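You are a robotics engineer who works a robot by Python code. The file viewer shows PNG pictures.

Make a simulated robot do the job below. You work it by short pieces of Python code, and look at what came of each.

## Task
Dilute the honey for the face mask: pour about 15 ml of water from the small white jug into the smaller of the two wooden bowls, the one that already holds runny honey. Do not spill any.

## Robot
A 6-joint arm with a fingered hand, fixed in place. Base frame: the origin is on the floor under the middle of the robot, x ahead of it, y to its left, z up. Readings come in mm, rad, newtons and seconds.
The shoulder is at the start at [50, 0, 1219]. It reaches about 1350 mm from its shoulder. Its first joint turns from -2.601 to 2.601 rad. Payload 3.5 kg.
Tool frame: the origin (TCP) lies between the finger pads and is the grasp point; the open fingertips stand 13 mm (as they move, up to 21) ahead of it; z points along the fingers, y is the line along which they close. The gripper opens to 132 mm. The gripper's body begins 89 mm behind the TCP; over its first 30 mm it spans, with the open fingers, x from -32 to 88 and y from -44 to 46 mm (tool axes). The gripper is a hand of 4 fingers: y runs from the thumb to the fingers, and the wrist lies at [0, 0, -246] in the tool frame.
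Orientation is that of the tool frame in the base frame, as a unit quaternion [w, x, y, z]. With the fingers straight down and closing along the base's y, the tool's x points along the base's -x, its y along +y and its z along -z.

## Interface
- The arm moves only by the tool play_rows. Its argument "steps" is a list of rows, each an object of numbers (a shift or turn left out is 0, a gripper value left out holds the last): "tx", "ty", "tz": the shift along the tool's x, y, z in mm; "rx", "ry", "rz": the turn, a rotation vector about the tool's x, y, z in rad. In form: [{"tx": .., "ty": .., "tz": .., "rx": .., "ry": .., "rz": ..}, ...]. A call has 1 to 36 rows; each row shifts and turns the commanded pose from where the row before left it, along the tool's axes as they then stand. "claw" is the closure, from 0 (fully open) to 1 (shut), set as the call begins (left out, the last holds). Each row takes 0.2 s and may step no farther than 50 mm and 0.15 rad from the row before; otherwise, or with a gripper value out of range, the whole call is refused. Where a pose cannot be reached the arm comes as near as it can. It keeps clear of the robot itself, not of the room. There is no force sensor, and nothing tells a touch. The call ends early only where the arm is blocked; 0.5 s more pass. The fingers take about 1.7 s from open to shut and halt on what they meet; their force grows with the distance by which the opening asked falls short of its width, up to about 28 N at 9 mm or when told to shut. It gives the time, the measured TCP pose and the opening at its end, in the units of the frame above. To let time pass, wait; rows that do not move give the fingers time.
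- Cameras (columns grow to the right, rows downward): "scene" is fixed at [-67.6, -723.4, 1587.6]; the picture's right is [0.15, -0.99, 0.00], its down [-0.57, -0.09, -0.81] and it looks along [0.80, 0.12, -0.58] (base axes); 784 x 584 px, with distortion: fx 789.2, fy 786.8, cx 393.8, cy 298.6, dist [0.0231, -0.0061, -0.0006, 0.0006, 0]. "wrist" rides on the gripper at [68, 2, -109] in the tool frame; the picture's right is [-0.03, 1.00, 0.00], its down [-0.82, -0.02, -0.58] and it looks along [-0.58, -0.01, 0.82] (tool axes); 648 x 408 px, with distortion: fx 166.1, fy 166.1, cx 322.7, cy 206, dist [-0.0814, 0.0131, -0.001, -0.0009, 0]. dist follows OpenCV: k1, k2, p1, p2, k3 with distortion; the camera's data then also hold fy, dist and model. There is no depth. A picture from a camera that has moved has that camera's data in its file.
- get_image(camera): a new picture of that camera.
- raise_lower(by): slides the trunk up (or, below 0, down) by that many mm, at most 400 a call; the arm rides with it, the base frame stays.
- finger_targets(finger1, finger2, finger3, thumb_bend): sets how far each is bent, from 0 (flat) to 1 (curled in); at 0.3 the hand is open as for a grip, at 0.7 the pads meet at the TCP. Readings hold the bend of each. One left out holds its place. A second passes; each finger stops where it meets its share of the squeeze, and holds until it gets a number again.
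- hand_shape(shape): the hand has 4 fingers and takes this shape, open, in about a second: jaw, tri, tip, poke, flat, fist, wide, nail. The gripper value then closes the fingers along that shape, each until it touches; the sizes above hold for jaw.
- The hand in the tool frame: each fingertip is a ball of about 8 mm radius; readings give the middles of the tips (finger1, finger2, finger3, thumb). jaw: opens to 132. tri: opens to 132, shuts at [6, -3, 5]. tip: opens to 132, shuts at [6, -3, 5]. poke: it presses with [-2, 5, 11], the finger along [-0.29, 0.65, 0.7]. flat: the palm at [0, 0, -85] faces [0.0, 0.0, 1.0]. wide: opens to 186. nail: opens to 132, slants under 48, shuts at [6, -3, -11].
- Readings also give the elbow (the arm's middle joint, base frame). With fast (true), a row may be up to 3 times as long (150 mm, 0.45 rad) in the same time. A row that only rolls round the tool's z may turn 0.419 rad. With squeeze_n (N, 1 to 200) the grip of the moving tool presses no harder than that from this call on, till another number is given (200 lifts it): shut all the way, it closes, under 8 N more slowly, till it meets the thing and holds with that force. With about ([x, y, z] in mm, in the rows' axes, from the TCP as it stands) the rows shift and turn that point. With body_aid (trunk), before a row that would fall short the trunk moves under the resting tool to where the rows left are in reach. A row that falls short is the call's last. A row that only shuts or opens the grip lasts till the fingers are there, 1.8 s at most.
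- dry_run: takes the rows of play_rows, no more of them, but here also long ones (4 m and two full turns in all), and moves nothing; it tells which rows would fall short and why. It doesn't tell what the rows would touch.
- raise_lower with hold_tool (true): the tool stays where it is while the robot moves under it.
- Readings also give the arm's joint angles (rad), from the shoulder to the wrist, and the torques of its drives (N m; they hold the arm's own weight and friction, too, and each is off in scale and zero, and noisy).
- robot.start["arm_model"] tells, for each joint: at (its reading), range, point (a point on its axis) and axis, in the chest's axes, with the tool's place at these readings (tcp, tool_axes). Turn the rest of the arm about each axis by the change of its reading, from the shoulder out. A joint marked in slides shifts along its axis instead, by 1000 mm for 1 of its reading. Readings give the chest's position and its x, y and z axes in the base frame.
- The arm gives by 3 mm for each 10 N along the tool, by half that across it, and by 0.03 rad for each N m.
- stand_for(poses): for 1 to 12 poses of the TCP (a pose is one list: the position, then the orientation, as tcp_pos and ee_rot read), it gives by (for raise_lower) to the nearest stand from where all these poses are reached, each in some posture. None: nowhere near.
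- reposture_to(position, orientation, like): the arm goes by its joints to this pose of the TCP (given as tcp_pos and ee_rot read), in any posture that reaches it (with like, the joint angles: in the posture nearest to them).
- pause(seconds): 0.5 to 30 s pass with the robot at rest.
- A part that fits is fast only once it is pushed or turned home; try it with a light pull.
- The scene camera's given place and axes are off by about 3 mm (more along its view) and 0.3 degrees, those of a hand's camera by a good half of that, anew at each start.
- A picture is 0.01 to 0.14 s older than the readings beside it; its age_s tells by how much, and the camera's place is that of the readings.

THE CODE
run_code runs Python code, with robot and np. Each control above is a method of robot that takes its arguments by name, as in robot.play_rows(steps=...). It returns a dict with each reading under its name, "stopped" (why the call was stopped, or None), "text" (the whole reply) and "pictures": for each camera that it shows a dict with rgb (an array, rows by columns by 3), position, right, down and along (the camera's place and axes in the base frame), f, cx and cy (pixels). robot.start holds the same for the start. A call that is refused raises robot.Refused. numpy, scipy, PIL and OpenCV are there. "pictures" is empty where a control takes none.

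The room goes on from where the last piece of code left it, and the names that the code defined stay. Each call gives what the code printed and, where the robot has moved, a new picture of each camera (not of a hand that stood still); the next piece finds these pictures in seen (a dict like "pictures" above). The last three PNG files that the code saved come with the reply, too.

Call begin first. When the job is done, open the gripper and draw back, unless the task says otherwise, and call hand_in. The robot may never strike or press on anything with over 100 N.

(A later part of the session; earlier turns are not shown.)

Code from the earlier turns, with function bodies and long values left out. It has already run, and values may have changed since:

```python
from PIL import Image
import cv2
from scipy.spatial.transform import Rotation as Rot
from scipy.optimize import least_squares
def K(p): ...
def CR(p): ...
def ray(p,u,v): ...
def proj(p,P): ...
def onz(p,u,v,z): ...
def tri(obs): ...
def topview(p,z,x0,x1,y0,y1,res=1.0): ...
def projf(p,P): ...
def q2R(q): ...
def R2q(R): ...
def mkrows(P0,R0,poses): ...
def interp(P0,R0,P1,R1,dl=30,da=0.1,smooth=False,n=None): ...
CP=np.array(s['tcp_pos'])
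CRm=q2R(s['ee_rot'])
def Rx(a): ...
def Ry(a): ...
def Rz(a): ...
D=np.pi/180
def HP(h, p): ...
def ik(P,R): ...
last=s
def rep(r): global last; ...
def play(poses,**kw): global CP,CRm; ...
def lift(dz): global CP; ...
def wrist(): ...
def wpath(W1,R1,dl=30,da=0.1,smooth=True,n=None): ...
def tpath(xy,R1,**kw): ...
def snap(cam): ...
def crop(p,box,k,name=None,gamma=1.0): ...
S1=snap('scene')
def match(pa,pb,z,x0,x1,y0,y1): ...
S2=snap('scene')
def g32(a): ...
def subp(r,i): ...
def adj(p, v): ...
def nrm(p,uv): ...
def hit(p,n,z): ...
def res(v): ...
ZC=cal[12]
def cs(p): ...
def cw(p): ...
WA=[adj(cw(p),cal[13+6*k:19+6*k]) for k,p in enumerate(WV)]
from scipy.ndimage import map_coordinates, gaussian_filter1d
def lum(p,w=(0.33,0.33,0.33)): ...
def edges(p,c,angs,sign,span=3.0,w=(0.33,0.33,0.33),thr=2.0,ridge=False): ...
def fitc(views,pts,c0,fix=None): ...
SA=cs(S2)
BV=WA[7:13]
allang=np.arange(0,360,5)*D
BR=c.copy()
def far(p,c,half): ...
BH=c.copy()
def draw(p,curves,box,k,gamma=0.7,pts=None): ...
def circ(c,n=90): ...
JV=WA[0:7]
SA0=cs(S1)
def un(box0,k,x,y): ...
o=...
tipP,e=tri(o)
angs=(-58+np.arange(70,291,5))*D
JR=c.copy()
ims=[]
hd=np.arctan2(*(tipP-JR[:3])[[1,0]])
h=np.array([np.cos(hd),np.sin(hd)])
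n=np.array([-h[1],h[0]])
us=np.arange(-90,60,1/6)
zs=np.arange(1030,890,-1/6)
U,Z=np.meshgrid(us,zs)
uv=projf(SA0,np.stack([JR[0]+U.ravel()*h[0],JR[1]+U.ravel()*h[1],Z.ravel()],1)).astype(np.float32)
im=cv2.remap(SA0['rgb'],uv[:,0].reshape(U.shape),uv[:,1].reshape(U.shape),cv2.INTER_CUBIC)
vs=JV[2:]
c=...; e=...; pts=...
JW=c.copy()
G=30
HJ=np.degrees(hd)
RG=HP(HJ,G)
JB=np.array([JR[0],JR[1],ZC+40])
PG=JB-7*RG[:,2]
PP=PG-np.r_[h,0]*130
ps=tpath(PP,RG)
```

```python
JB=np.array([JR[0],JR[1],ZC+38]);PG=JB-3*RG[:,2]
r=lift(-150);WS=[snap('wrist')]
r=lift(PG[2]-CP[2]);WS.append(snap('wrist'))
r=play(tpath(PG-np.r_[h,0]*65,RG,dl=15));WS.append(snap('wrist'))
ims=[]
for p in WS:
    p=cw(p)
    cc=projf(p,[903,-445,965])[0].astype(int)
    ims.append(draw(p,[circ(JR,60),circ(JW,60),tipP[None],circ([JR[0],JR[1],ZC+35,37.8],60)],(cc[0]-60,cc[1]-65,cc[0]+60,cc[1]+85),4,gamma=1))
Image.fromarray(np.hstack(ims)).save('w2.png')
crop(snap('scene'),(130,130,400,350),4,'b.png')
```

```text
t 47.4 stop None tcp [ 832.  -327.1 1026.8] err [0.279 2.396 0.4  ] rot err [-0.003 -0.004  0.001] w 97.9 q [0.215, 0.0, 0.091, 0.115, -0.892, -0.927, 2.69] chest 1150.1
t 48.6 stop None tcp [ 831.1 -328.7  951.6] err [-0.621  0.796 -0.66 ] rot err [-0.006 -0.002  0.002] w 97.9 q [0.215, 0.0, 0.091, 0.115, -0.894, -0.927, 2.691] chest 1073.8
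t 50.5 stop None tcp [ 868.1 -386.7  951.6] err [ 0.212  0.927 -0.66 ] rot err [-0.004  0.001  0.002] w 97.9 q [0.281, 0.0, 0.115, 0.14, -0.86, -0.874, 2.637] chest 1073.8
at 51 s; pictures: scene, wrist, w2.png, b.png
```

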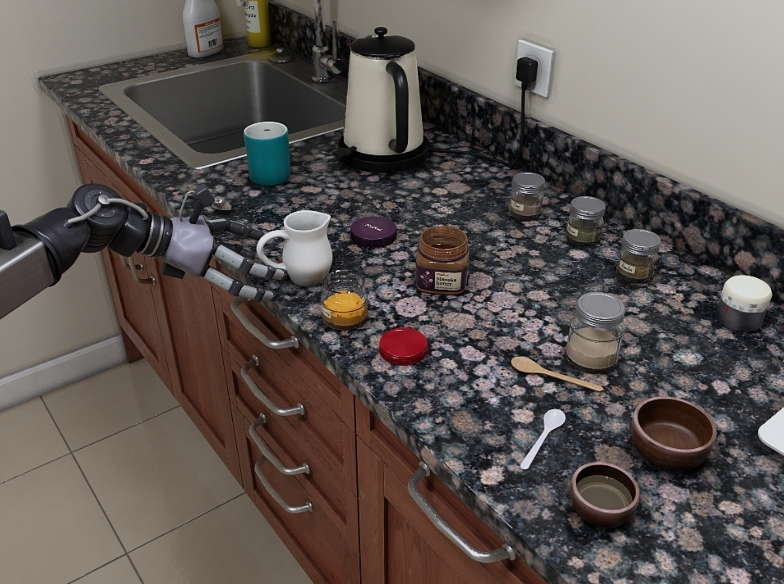

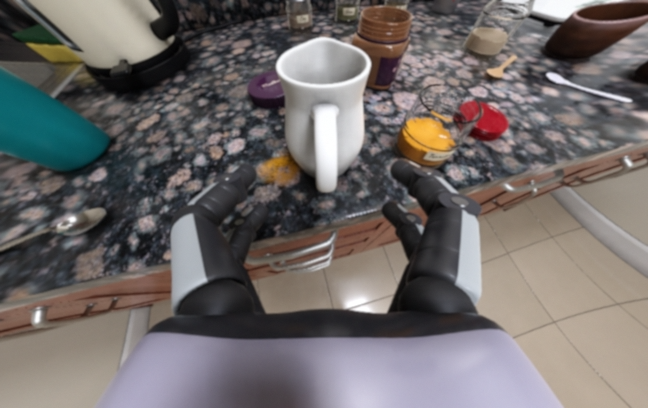

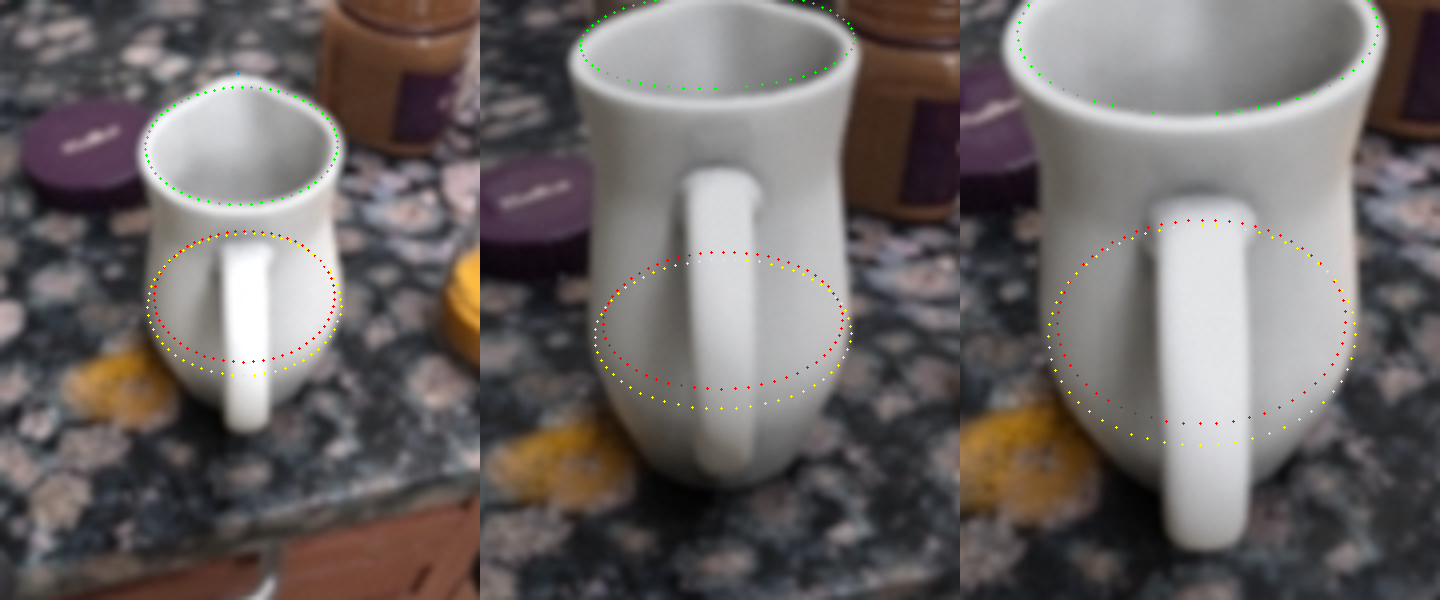

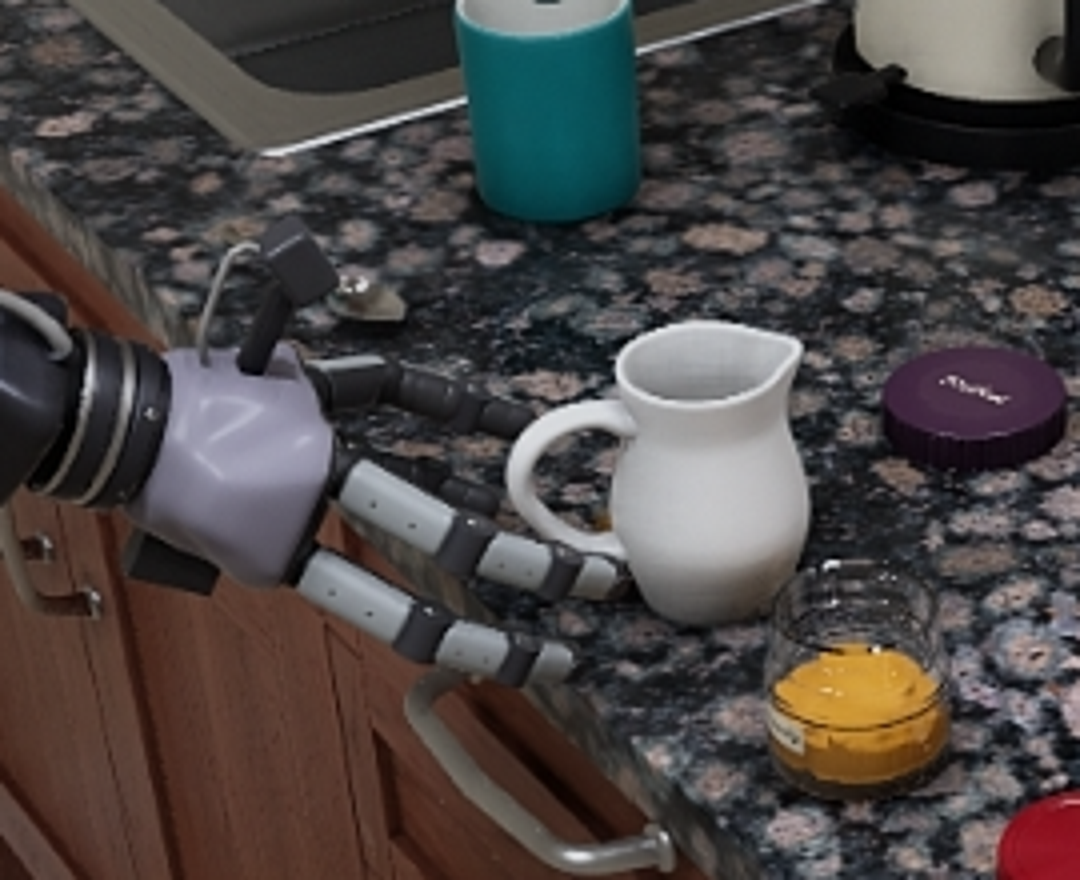

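```python
r=play(tpath(PG-np.r_[h,0]*20,RG,dl=10));WS.append(snap('wrist'));a=crop(snap('scene'),(170,170,390,340),4)
r=play(tpath(PG-np.r_[h,0]*6,RG,dl=5));WS.append(snap('wrist'));b=crop(snap('scene'),(170,170,390,340),4)
Image.fromarray(np.hstack([a,b])).save('b.png')
crop(WS[-1],(140,20,510,380),3,'w2.png')
```

```text
t 52.4 stop None tcp [ 891.6 -422.4  952. ] err [-0.06   3.436 -0.26 ] rot err [-0.002  0.003  0.001] w 97.9 q [0.319, 0.0, 0.133, 0.157, -0.843, -0.845, 2.608] chest 1073.8
t 53.9 stop None tcp [ 900.  -434.6  952.8] err [0.944 3.123 0.54 ] rot err [-0.004  0.001  0.002] w 97.9 q [0.332, 0.0, 0.138, 0.162, -0.834, -0.836, 2.595] chest 1073.8
at 54 s; pictures: scene, wrist, b.png, w2.png
```

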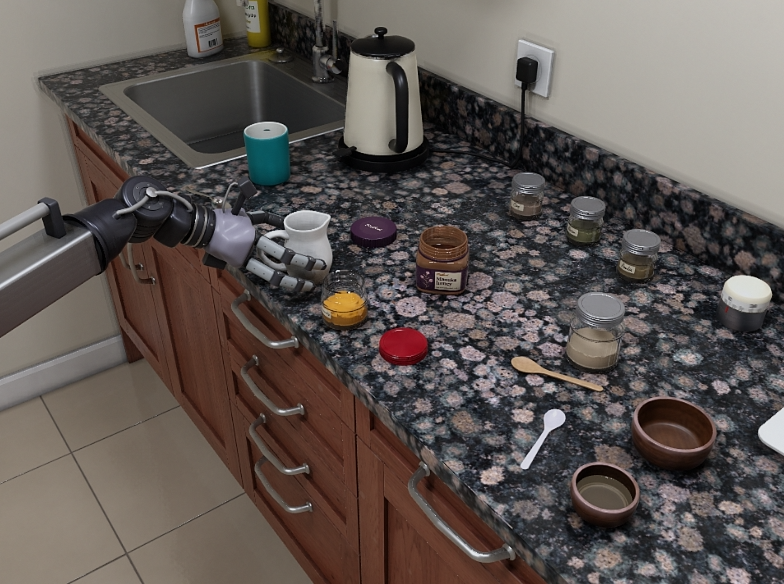

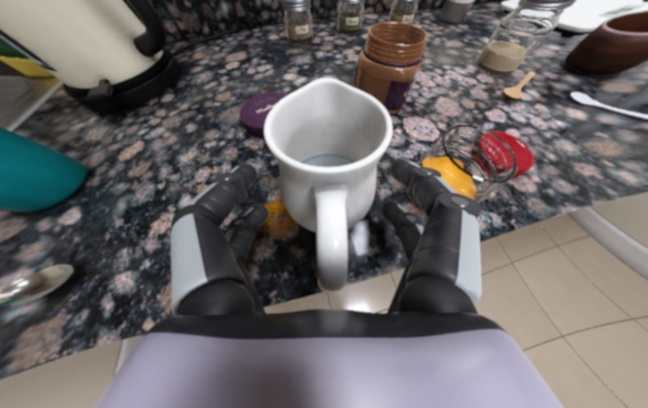

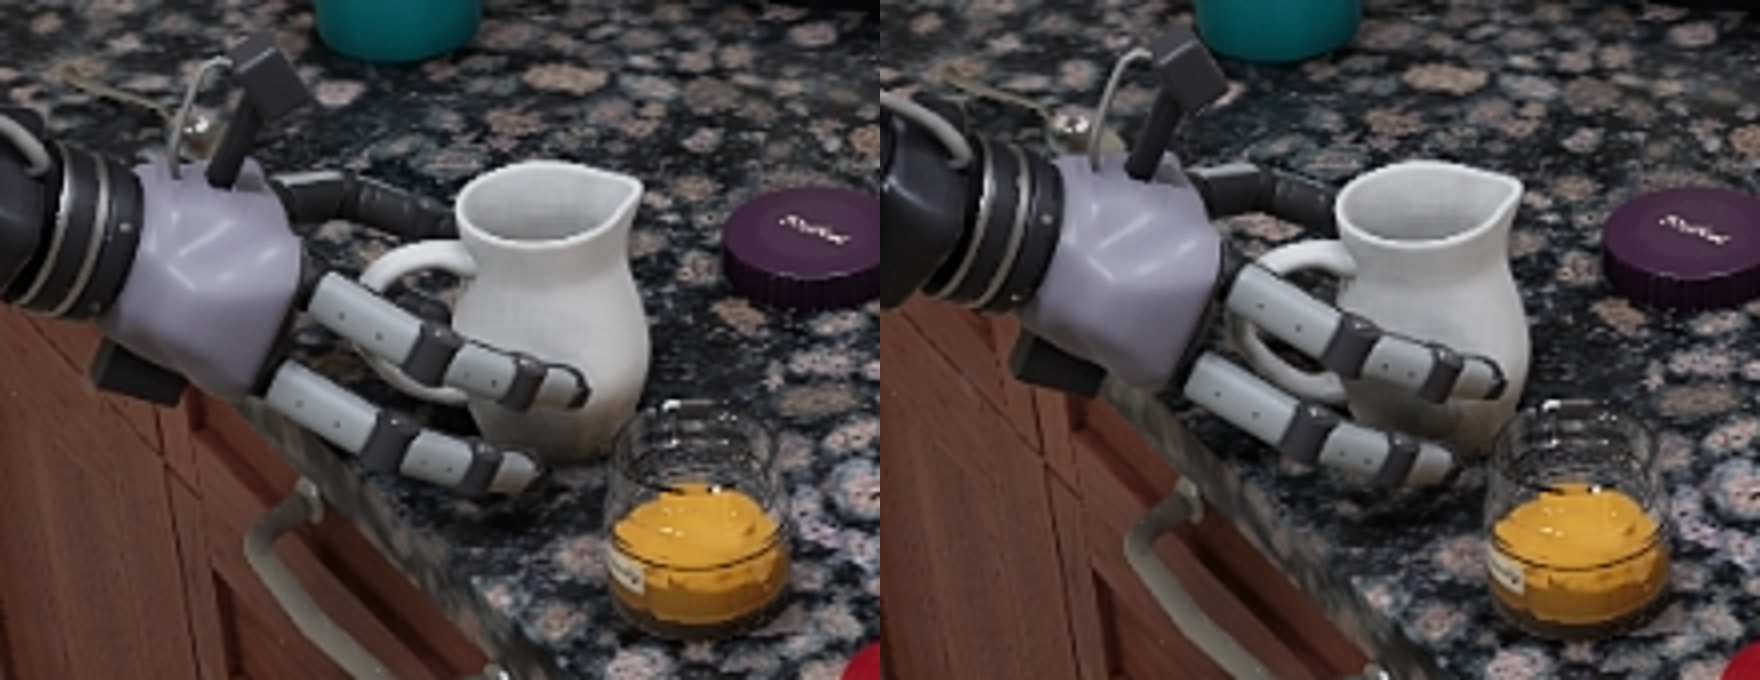

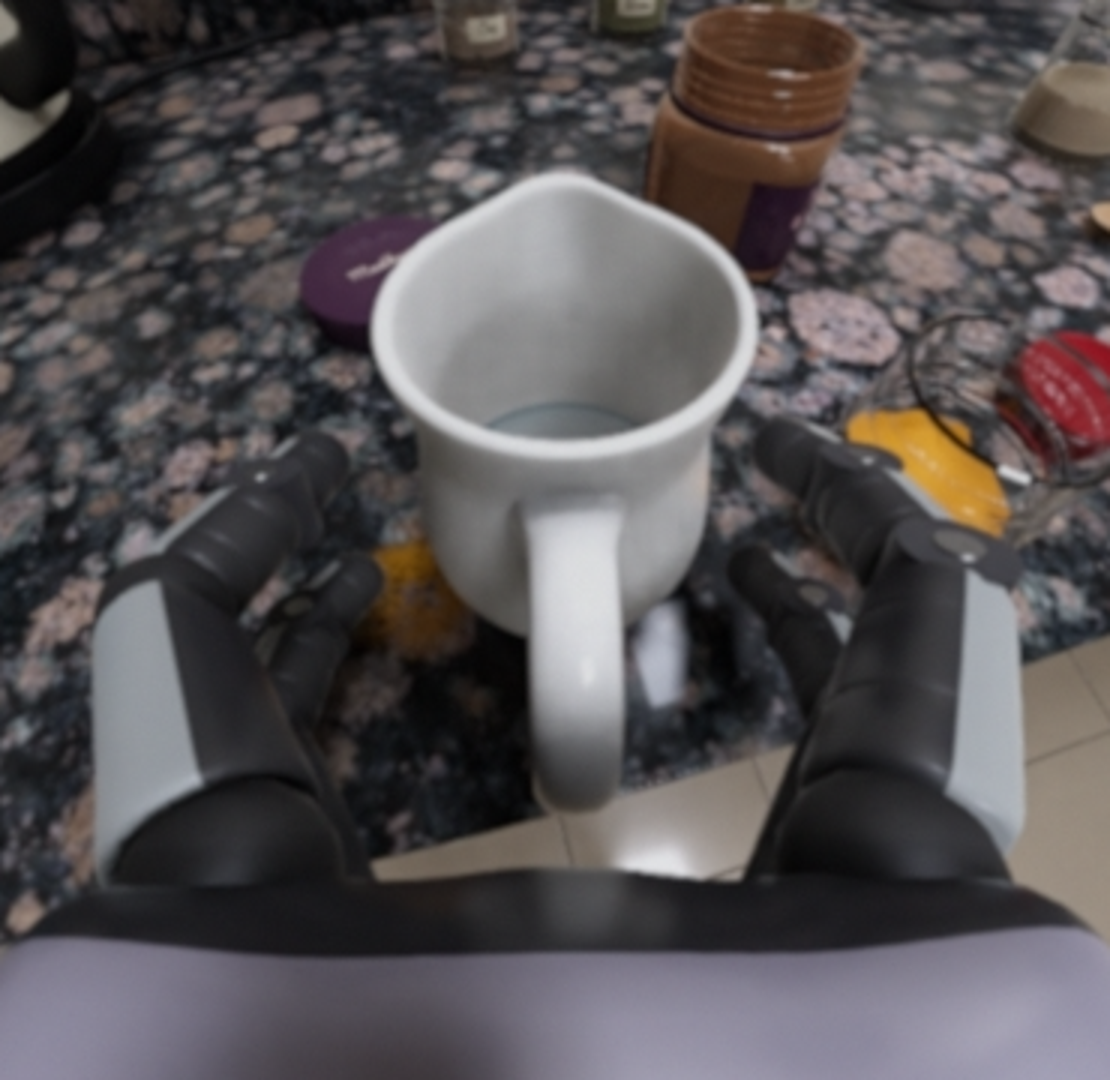

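```python
r=play(tpath(PG+np.r_[h,0]*2-np.r_[n,0]*2.2,RG,dl=4)+[])
Pm=np.array(r['tcp_pos']);Rm=q2R(r['ee_rot']);print('jug belly in tool',Rm.T@(JB-Pm))
WG=snap('wrist');p=cw(WG)
Image.fromarray(draw(p,[circ(JR,60),circ(JW,60),tipP[None]],(140,20,510,380),3,gamma=1)).save('w2.png')
SG=snap('scene');crop(SG,(170,170,390,340),5,'b.png')
```

```text
t 54.9 stop None tcp [ 900.4 -442.3  953.2] err [-1.014  3.378  0.94 ] rot err [-0.004  0.001  0.002] w 97.9 q [0.34, 0.0, 0.14, 0.164, -0.829, -0.829, 2.588] chest 1073.8
jug belly in tool [-0.12  -1.293  4.681]
at 55 s; pictures: scene, wrist, w2.png, b.png
```

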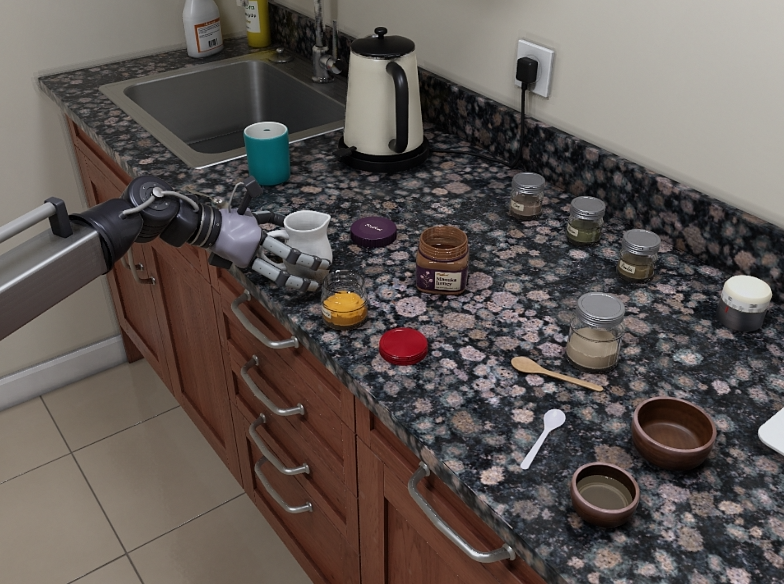

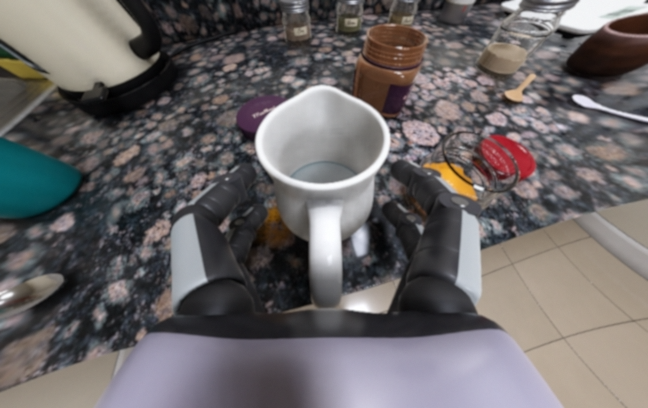

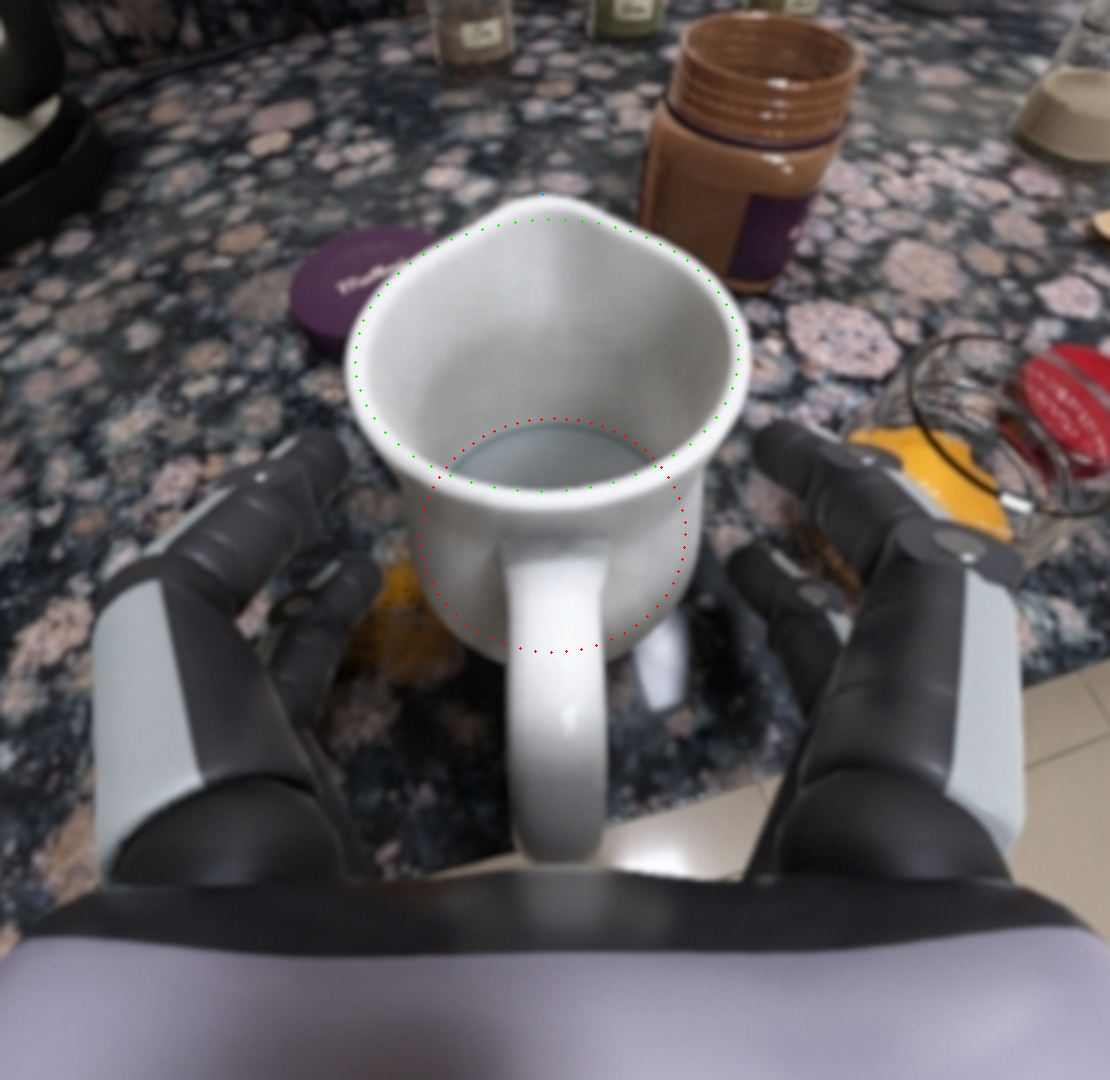

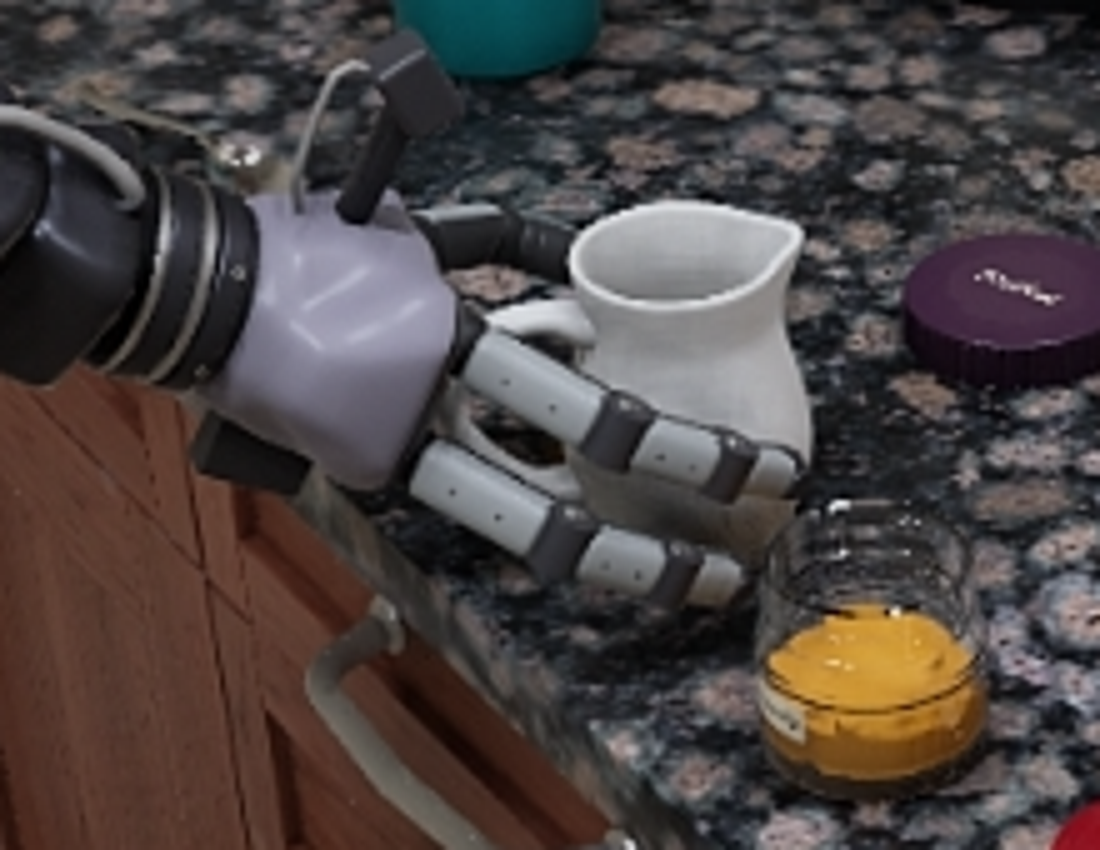

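```python
r=play(tpath(CP+np.r_[h,0]*3,RG,dl=2))
Pm=np.array(r['tcp_pos']);Rm=q2R(r['ee_rot']);print('jug belly in tool',Rm.T@(JB-Pm))
WG=snap('wrist');PM0,RM0=Pm,Rm
r=play([(CP,CRm)]*3,claw=0.37);print(r['fingertips'])
r=play([(CP,CRm)]*6,claw=1.0,squeeze_n=6);print(r['fingertips'])
r=play([(CP,CRm)]*6,claw=1.0,squeeze_n=24);print(r['fingertips'],r['bend'],r['joint torques']);print(r['text'])
WG2=snap('wrist');p=cw(WG2)
Image.fromarray(draw(p,[circ(JR,60),circ(JW,60),tipP[None]],(140,20,510,380),3,gamma=1)).save('w2.png')
SG2=snap('scene');crop(SG2,(170,170,390,340),5,'b.png')
```

```text
t 55.9 stop None tcp [ 901.6 -445.7  952.2] err [-1.398  2.525 -0.06 ] rot err [-0.002  0.003  0.001] w 97.9 q [0.342, 0.0, 0.141, 0.166, -0.829, -0.827, 2.587] chest 1073.8
jug belly in tool [-1.012 -2.055  1.129]
t 57.4 stop None tcp [ 901.6 -445.7  952.3] err [-1.398  2.525  0.04 ] rot err [-0.002  0.003  0.001] w 81.8 q [0.342, 0.0, 0.141, 0.166, -0.829, -0.827, 2.587] chest 1073.8
[[18.7, 49.0, 6.0], [-17.4, 48.5, 6.9], [-17.9, -49.3, 5.2], [18.8, -49.4, 4.8]]
t 60.0 stop None tcp [ 901.8 -445.9  952. ] err [-1.198  2.325 -0.26 ] rot err [-0.     0.002  0.002] w 60.2 q [0.342, 0.0, 0.141, 0.166, -0.827, -0.827, 2.585] chest 1073.8
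[[17.6, 37.6, 5.2], [-18.5, 38.9, 5.0], [-17.5, -37.9, 5.2], [18.0, -38.0, 5.4]]
t 61.7 stop None tcp [ 901.9 -445.9  952. ] err [-1.098  2.325 -0.26 ] rot err [-0.003  0.002  0.   ] w 57.7 q [0.342, 0.0, 0.141, 0.166, -0.829, -0.827, 2.585] chest 1073.8
[[18.2, 35.8, 5.5], [-18.2, 38.5, 4.4], [-18.7, -38.3, 5.6], [18.2, -35.4, 5.4]] [0.53, 0.52, 0.52, 0.52] [0.03, 0.02, 0.35, -0.21, -0.88, 0.87, 0.01]
clock: 61.7
tcp_pos: [901.9, -445.9, 952.0]
ee_rot: [0.244, 0.756, -0.421, 0.437]
gripper_width: 57.7
shape: jaw
bend: [0.53, 0.52, 0.52, 0.52]
fingertips: [[18.2, 35.8, 5.5], [-18.2, 38.5, 4.4], [-18.7, -38.3, 5.6], [18.2, -35.4, 5.4]]
joint angles: [0.342, 0.0, 0.141, 0.166, -0.829, -0.827, 2.585]
joint torques: [0.03, 0.02, 0.35, -0.21, -0.88, 0.87, 0.01]
elbow: [697.0, -231.1, 1074.9]
joints allow a turn about the tool's z of: [0.349, -5.585]
trunk travel left (down, up): [-740.0, 230.0]
chest position: [-0.0, 0.1, 1073.8]
chest axes: [[1.0, 0.0, -0.0002], [0.0, 1.0, 0.0001], [0.0002, -0.0001, 1.0]]
at 62 s; pictures: scene, wrist, w2.png, b.png
```

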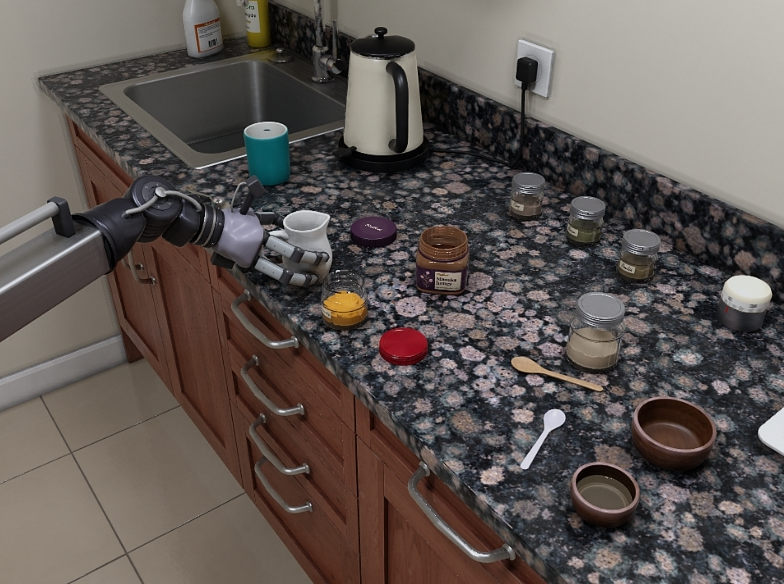

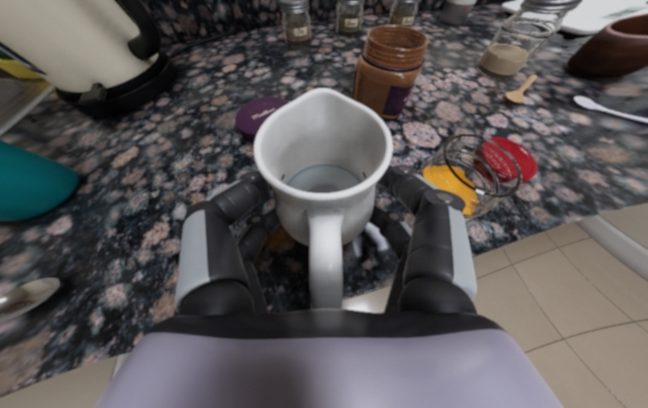

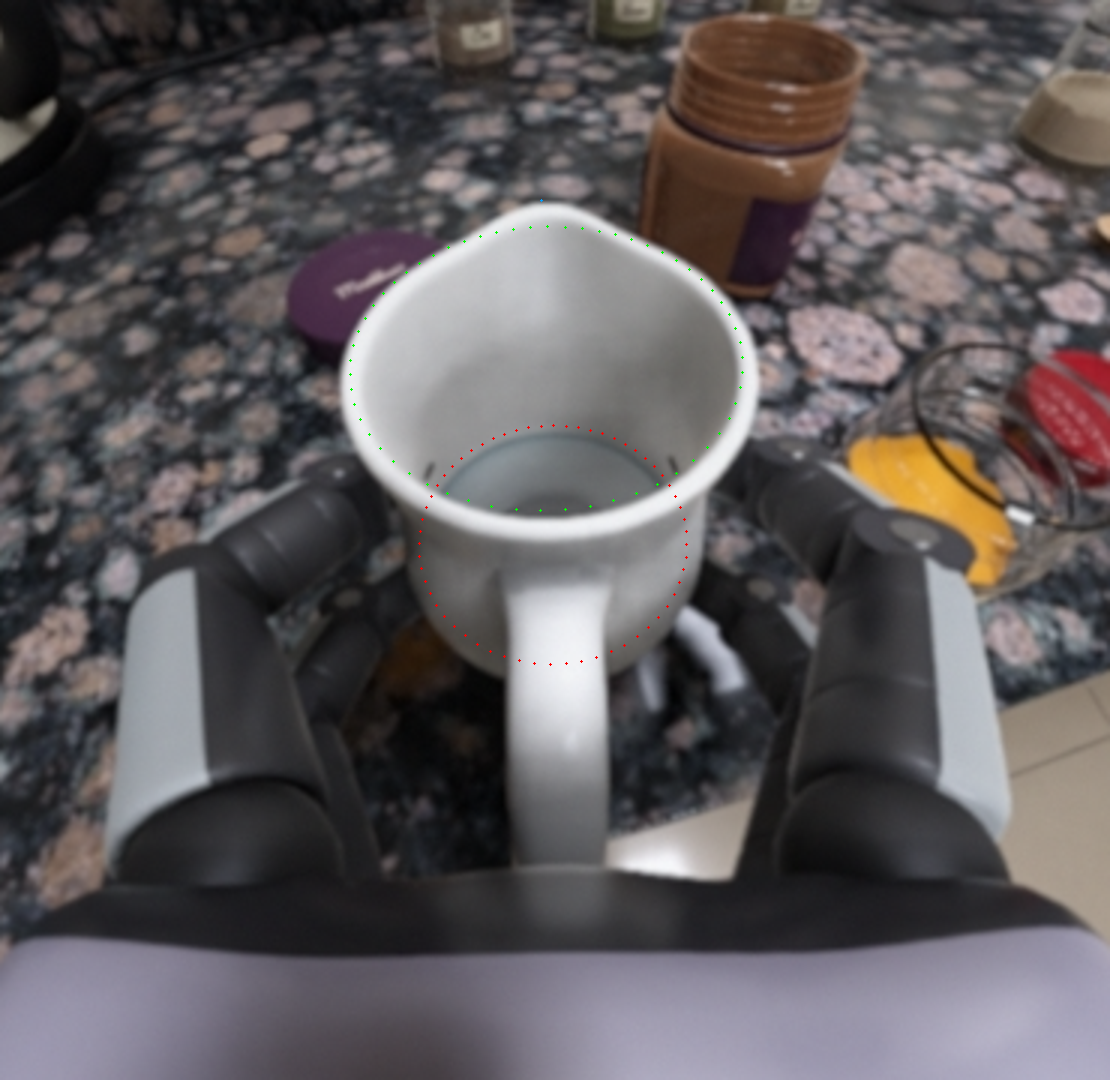

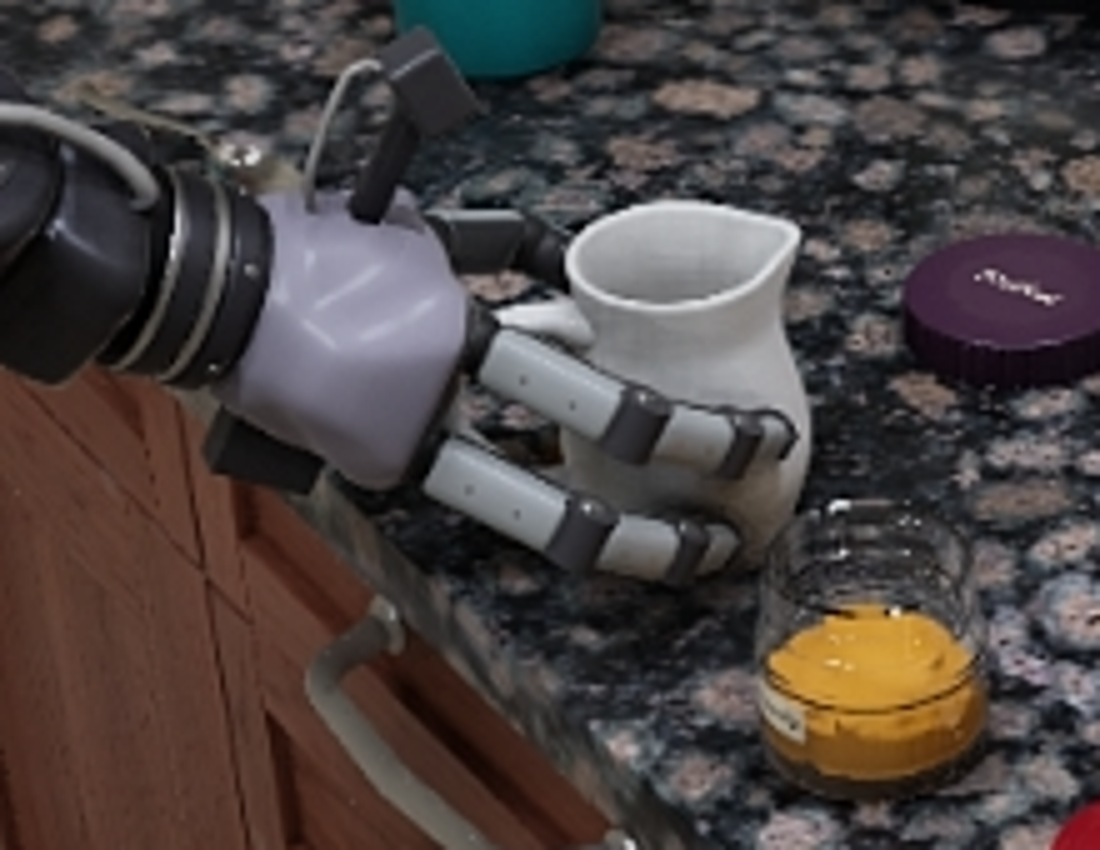

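```python
CPG,CRG=CP.copy(),CRm.copy();chestG=r['chest position'][2]
r=lift(15);r=robot.pause(seconds=1);rep(r);print(r['fingertips'],r['joint torques'])
WL=snap('wrist')
Image.fromarray(np.hstack([crop(WG2,(230,70,420,330),4),crop(WL,(230,70,420,330),4)])).save('w2.png')
crop(snap('scene'),(170,160,390,330),5,'b.png')
```

```text
t 62.6 stop None tcp [ 903.2 -446.   966.3] err [ 0.202  2.225 -0.96 ] rot err [-0.002  0.003  0.001] w 52.9 q [0.342, 0.0, 0.141, 0.166, -0.833, -0.826, 2.588] chest 1088.8
t 63.7 stop None tcp [ 903.2 -446.   966.3] err [ 0.202  2.225 -0.96 ] rot err [-0.002  0.003  0.001] w 52.0 q [0.342, 0.0, 0.141, 0.166, -0.833, -0.826, 2.59] chest 1088.8
[[18.2, 31.6, 4.0], [-18.2, 38.5, 4.4], [-18.1, -39.0, 4.3], [20.3, -29.7, 3.8]] [-0.07, 0.03, -0.26, 0.02, -0.98, 0.87, 0.01]
at 64 s; pictures: scene, wrist, w2.png, b.png
```

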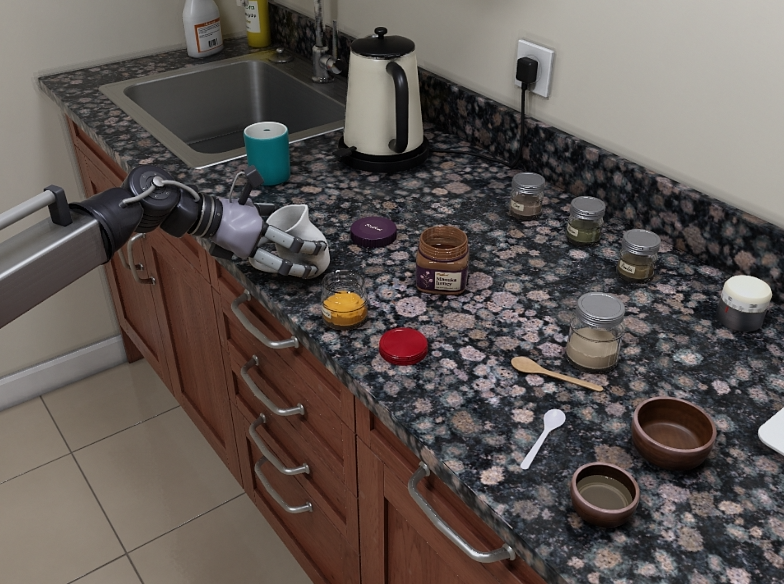

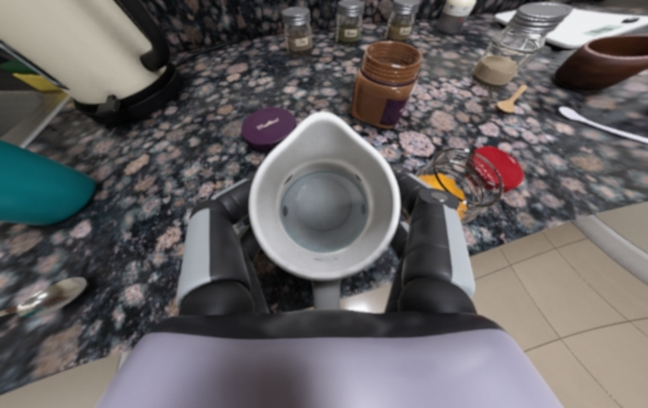

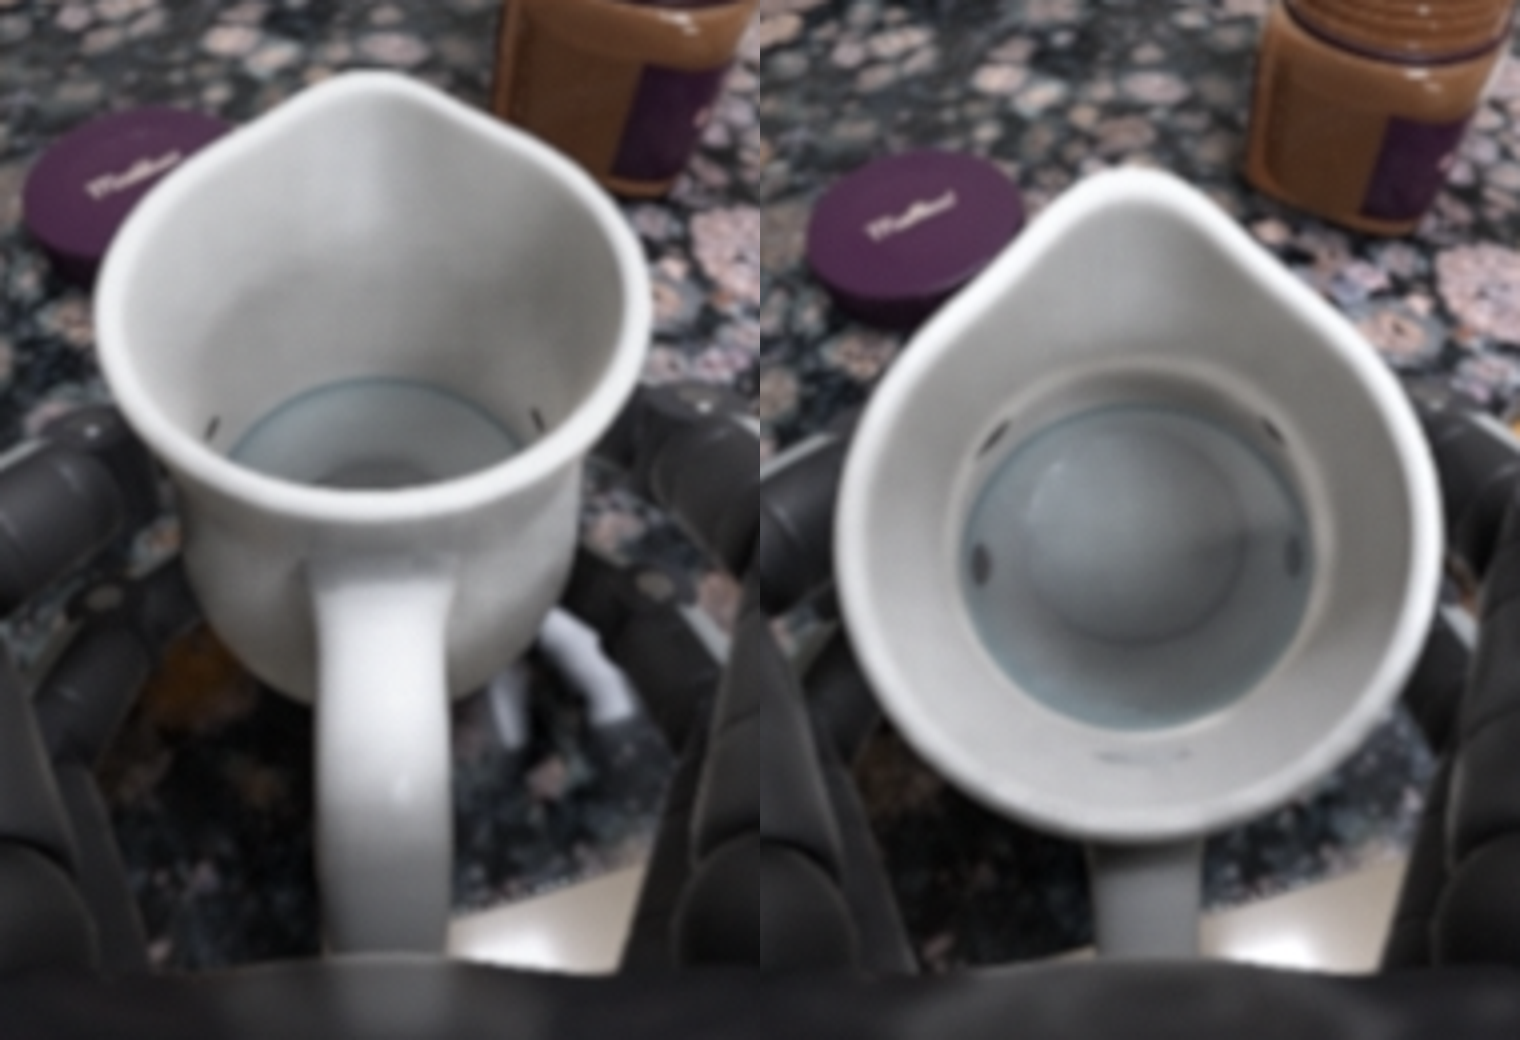

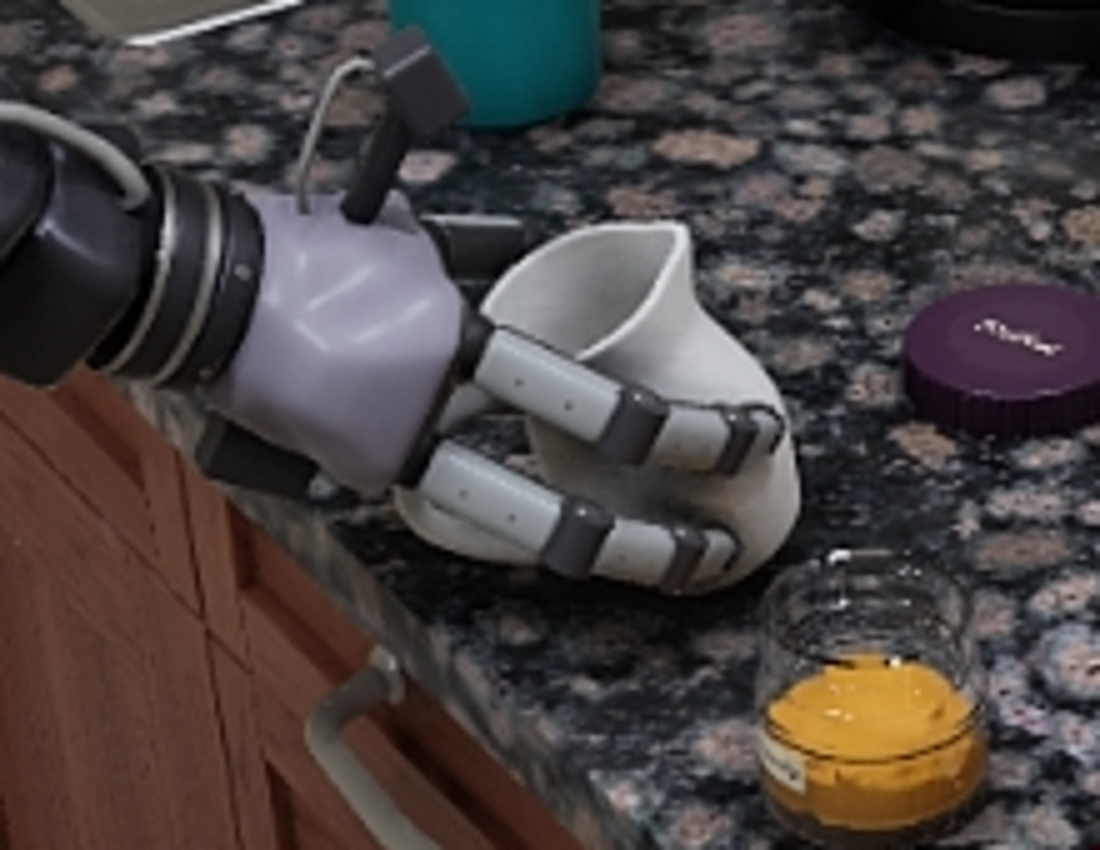

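```python
r=robot.get_image(camera='wrist');WL2=r['pictures']['wrist'];print(r['text']);SL2=snap('scene')
JRIM=29.5;JH=99.3
def rimcurve(n_=90):
    a=np.linspace(-np.pi,np.pi,n_,endpoint=False)
    rr=JRIM+8.3*np.exp(-(a/0.36)**2)
    return a,np.stack([rr*np.cos(a),rr*np.sin(a),np.full(n_,JH)],1)
def Jpose(v): return v[:3],Rz(v[3])@Ry(v[4])@Rx(v[5])
def ridgepts(p,C,span=4,thr=140):
    uv=projf(p,C);t=np.roll(uv,-1,0)-np.roll(uv,1,0);nn=np.c_[t[:,1],-t[:,0]];nn/=np.linalg.norm(nn,axis=1)[:,None]
    if np.mean(np.sum(nn*(uv-uv.mean(0)),1))<0: nn=-nn
    g=lum(p).astype(np.float32);ds=np.arange(-span,span+.01,.1);out=[];ok=[]
    for u,m in zip(uv,nn):
        q=(u+ds[:,None]*m).astype(np.float32);pr=gaussian_filter1d(cv2.remap(g,q[:,:1],q[:,1:],cv2.INTER_CUBIC)[:,0].astype(float),5)
        i=pr.argmax();out.append(q[i]);ok.append(2<i<len(ds)-3 and pr[i]>thr)
    return np.array(out),nn,np.array(ok)
def fitjug(views,v0,spans=(6,4,3,3),masks=None):
    a,C=rimcurve();v=np.array(v0,float)
    for sp in spans:
        t,R=Jpose(v);dat=[ridgepts(p,C@R.T+t,sp if p['f']<300 else sp/2) for p in views]
        def f(v):
            t,R=Jpose(v);return np.concatenate([np.sum((projf(p,C@R.T+t)-d[0])*d[1],1)[d[2]] for p,d in zip(views,dat)]+[(v[3:]-v0[3:])*0.5])
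        so=least_squares(f,v,loss='soft_l1',f_scale=0.3,x_scale=[1,1,1,.02,.02,.02]);v=so.x
    return v,np.median(np.abs(so.fun)),[int(d[2].sum()) for d in dat]
v0=np.array([JR[0],JR[1],ZC,hd,0,0])
for W_,S_ in ((WG,SG),(WG2,SG2)):
    v,e,k=fitjug([cw(W_),cs(S_)],v0);print(v[:3],np.degrees(v[3:]),e,k)
# start guess from hand-picked points
tp,e=tri([(cw(WL2),*un((230,70),4,380,183)),(cs(SL2),*un((170,160),5,681,229))]);print(tp,e)
R=Rz(hd)@Ry(-30*D);v1=np.r_[tp-R@[37.8,0,JH],hd,-30*D,0]
v,e,k=fitjug([cw(WL2),cs(SL2)],v1);print(v[:3],np.degrees(v[3:]),e,k);VJ1=v
t,R=Jpose(v);base=circ([0,0,0,27])@R.T+t;print('lowest',base[:,2].min()-ZC)
Cc=rimcurve()[1]@R.T+t
Image.fromarray(np.hstack([draw(cw(WL2),[Cc],(230,90,420,300),4,gamma=1),draw(cs(SL2),[Cc,base],(230,185,350,305),7,gamma=1)])).save('w2.png')
```

```text
taken
[ 900.8   -442.372  913.428] [-58.268   1.471  -0.407] 0.2459593471933232 [79, 84]
[ 901.116 -442.535  913.393] [-57.852   0.577  -0.01 ] 0.2909246193087174 [90, 73]
[ 904.939 -447.882 1037.053] [array([-0.508, -1.764]), array([-0.198,  0.446])]
[ 904.944 -447.596  928.442] [-58.285 -19.102  -0.417] 0.4083823997253196 [90, 56]
lowest 6.845452118638946
at 64 s; pictures: w2.png
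```

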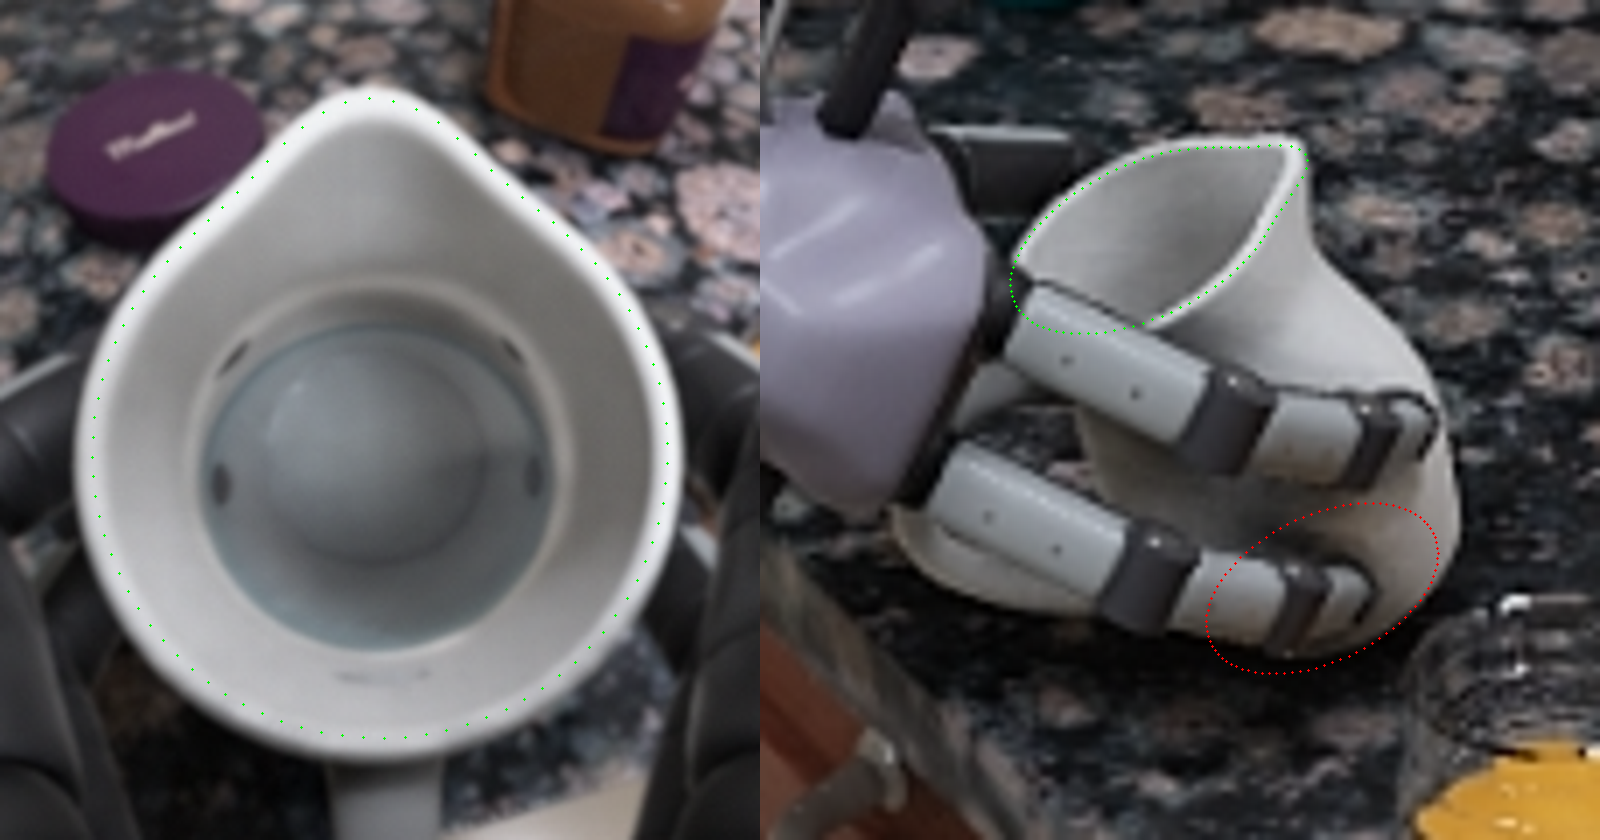

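```python
def meas():
    return np.array(last['tcp_pos']),q2R(last['ee_rot'])
def Jv(t,R):
    e=Rot.from_matrix(R).as_euler('ZYX');return np.r_[t,e]
Pm,Rm=meas();t,R=Jpose(VJ1);JT=(Rm.T@(t-Pm),Rm.T@R)
def jugnow(show=None,useS=True):
    global JT
    Pm,Rm=meas();v=Jv(Pm+Rm@JT[0],Rm@JT[1]);W_=snap('wrist');S_=snap('scene')
    v,e,k=fitjug([cw(W_)]+([cs(S_)] if useS else []),v,spans=(4,3,3))
    t,R=Jpose(v);J2=(Rm.T@(t-Pm),Rm.T@R)
    base=circ([0,0,0,27])@R.T+t
    print('  jug',v[:3],np.degrees(v[3:]),'fit',round(e,2),k,'lowest',round(base[:,2].min()-ZC,1),'in-hand change',J2[0]-JT[0],np.degrees(Rot.from_matrix(JT[1].T@J2[1]).as_rotvec()),'tips',[x[1] for x in last['fingertips']])
    JT=J2
    if show:
        Cc=rimcurve()[1]@R.T+t;cc=projf(cs(S_),t+R@[0,0,55])[0].astype(int)
        Image.fromarray(np.hstack([draw(cw(W_),[Cc],(220,60,430,330),3,gamma=1),draw(cs(S_),[Cc,base],(cc[0]-75,cc[1]-68,cc[0]+60,cc[1]+67),6,gamma=1)])).save(show)
    return v,W_,S_
pit=30
for i in range(2):
    lift(17);pit+=4.8
    R1=HP(HJ,pit);Pm,Rm=meas()
    tgt=np.array([JR[0],JR[1],0])-R1@JT[0]+(CP-Pm)
    play(tpath(tgt,R1,n=6));v,_,_=jugnow('w2.png')
```

```text
t 64.6 stop None tcp [ 902.1 -445.3  984.5] err [-0.898  2.925  0.24 ] rot err [-0.004  0.001  0.002] w 52.0 q [0.342, 0.0, 0.141, 0.166, -0.829, -0.827, 2.587] chest 1108.3
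t 67.0 stop None tcp [ 905.7 -448.6  966.1] err [ 1.216  0.555 -0.765] rot err [-0.002  0.004  0.002] w 52.0 q [0.351, 0.0, 0.147, 0.171, -0.731, -0.867, 2.515] chest 1108.3
  jug [ 906.14  -452.629  929.231] [-52.691 -18.73   -2.604] fit 0.56 [66, 61] lowest 7.7 in-hand change [3.443 2.413 3.145] [-0.616 -4.54   5.294] tips [31.6, 38.5, -39.0, -29.7]
t 67.9 stop None tcp [ 904.8 -446.7  983.7] err [ 0.316  2.455 -0.165] rot err [-0.003 -0.004  0.001] w 51.8 q [0.353, 0.0, 0.147, 0.171, -0.726, -0.871, 2.512] chest 1124.2
t 69.3 stop None tcp [ 904.5 -444.5  968.2] err [-0.054  1.68   0.746] rot err [-0.005  0.004  0.003] w 51.8 q [0.358, 0.0, 0.15, 0.175, -0.642, -0.915, 2.457] chest 1124.2
  jug [ 913.481 -450.164  932.549] [-63.012 -19.155   3.907] fit 0.24 [81, 48] lowest 10.8 in-hand change [ 6.756 -6.481  6.031] [ 3.23 -5.31 -9.56] tips [31.6, 38.5, -39.0, -29.7]
at 69 s; pictures: scene, wrist, w2.png
```

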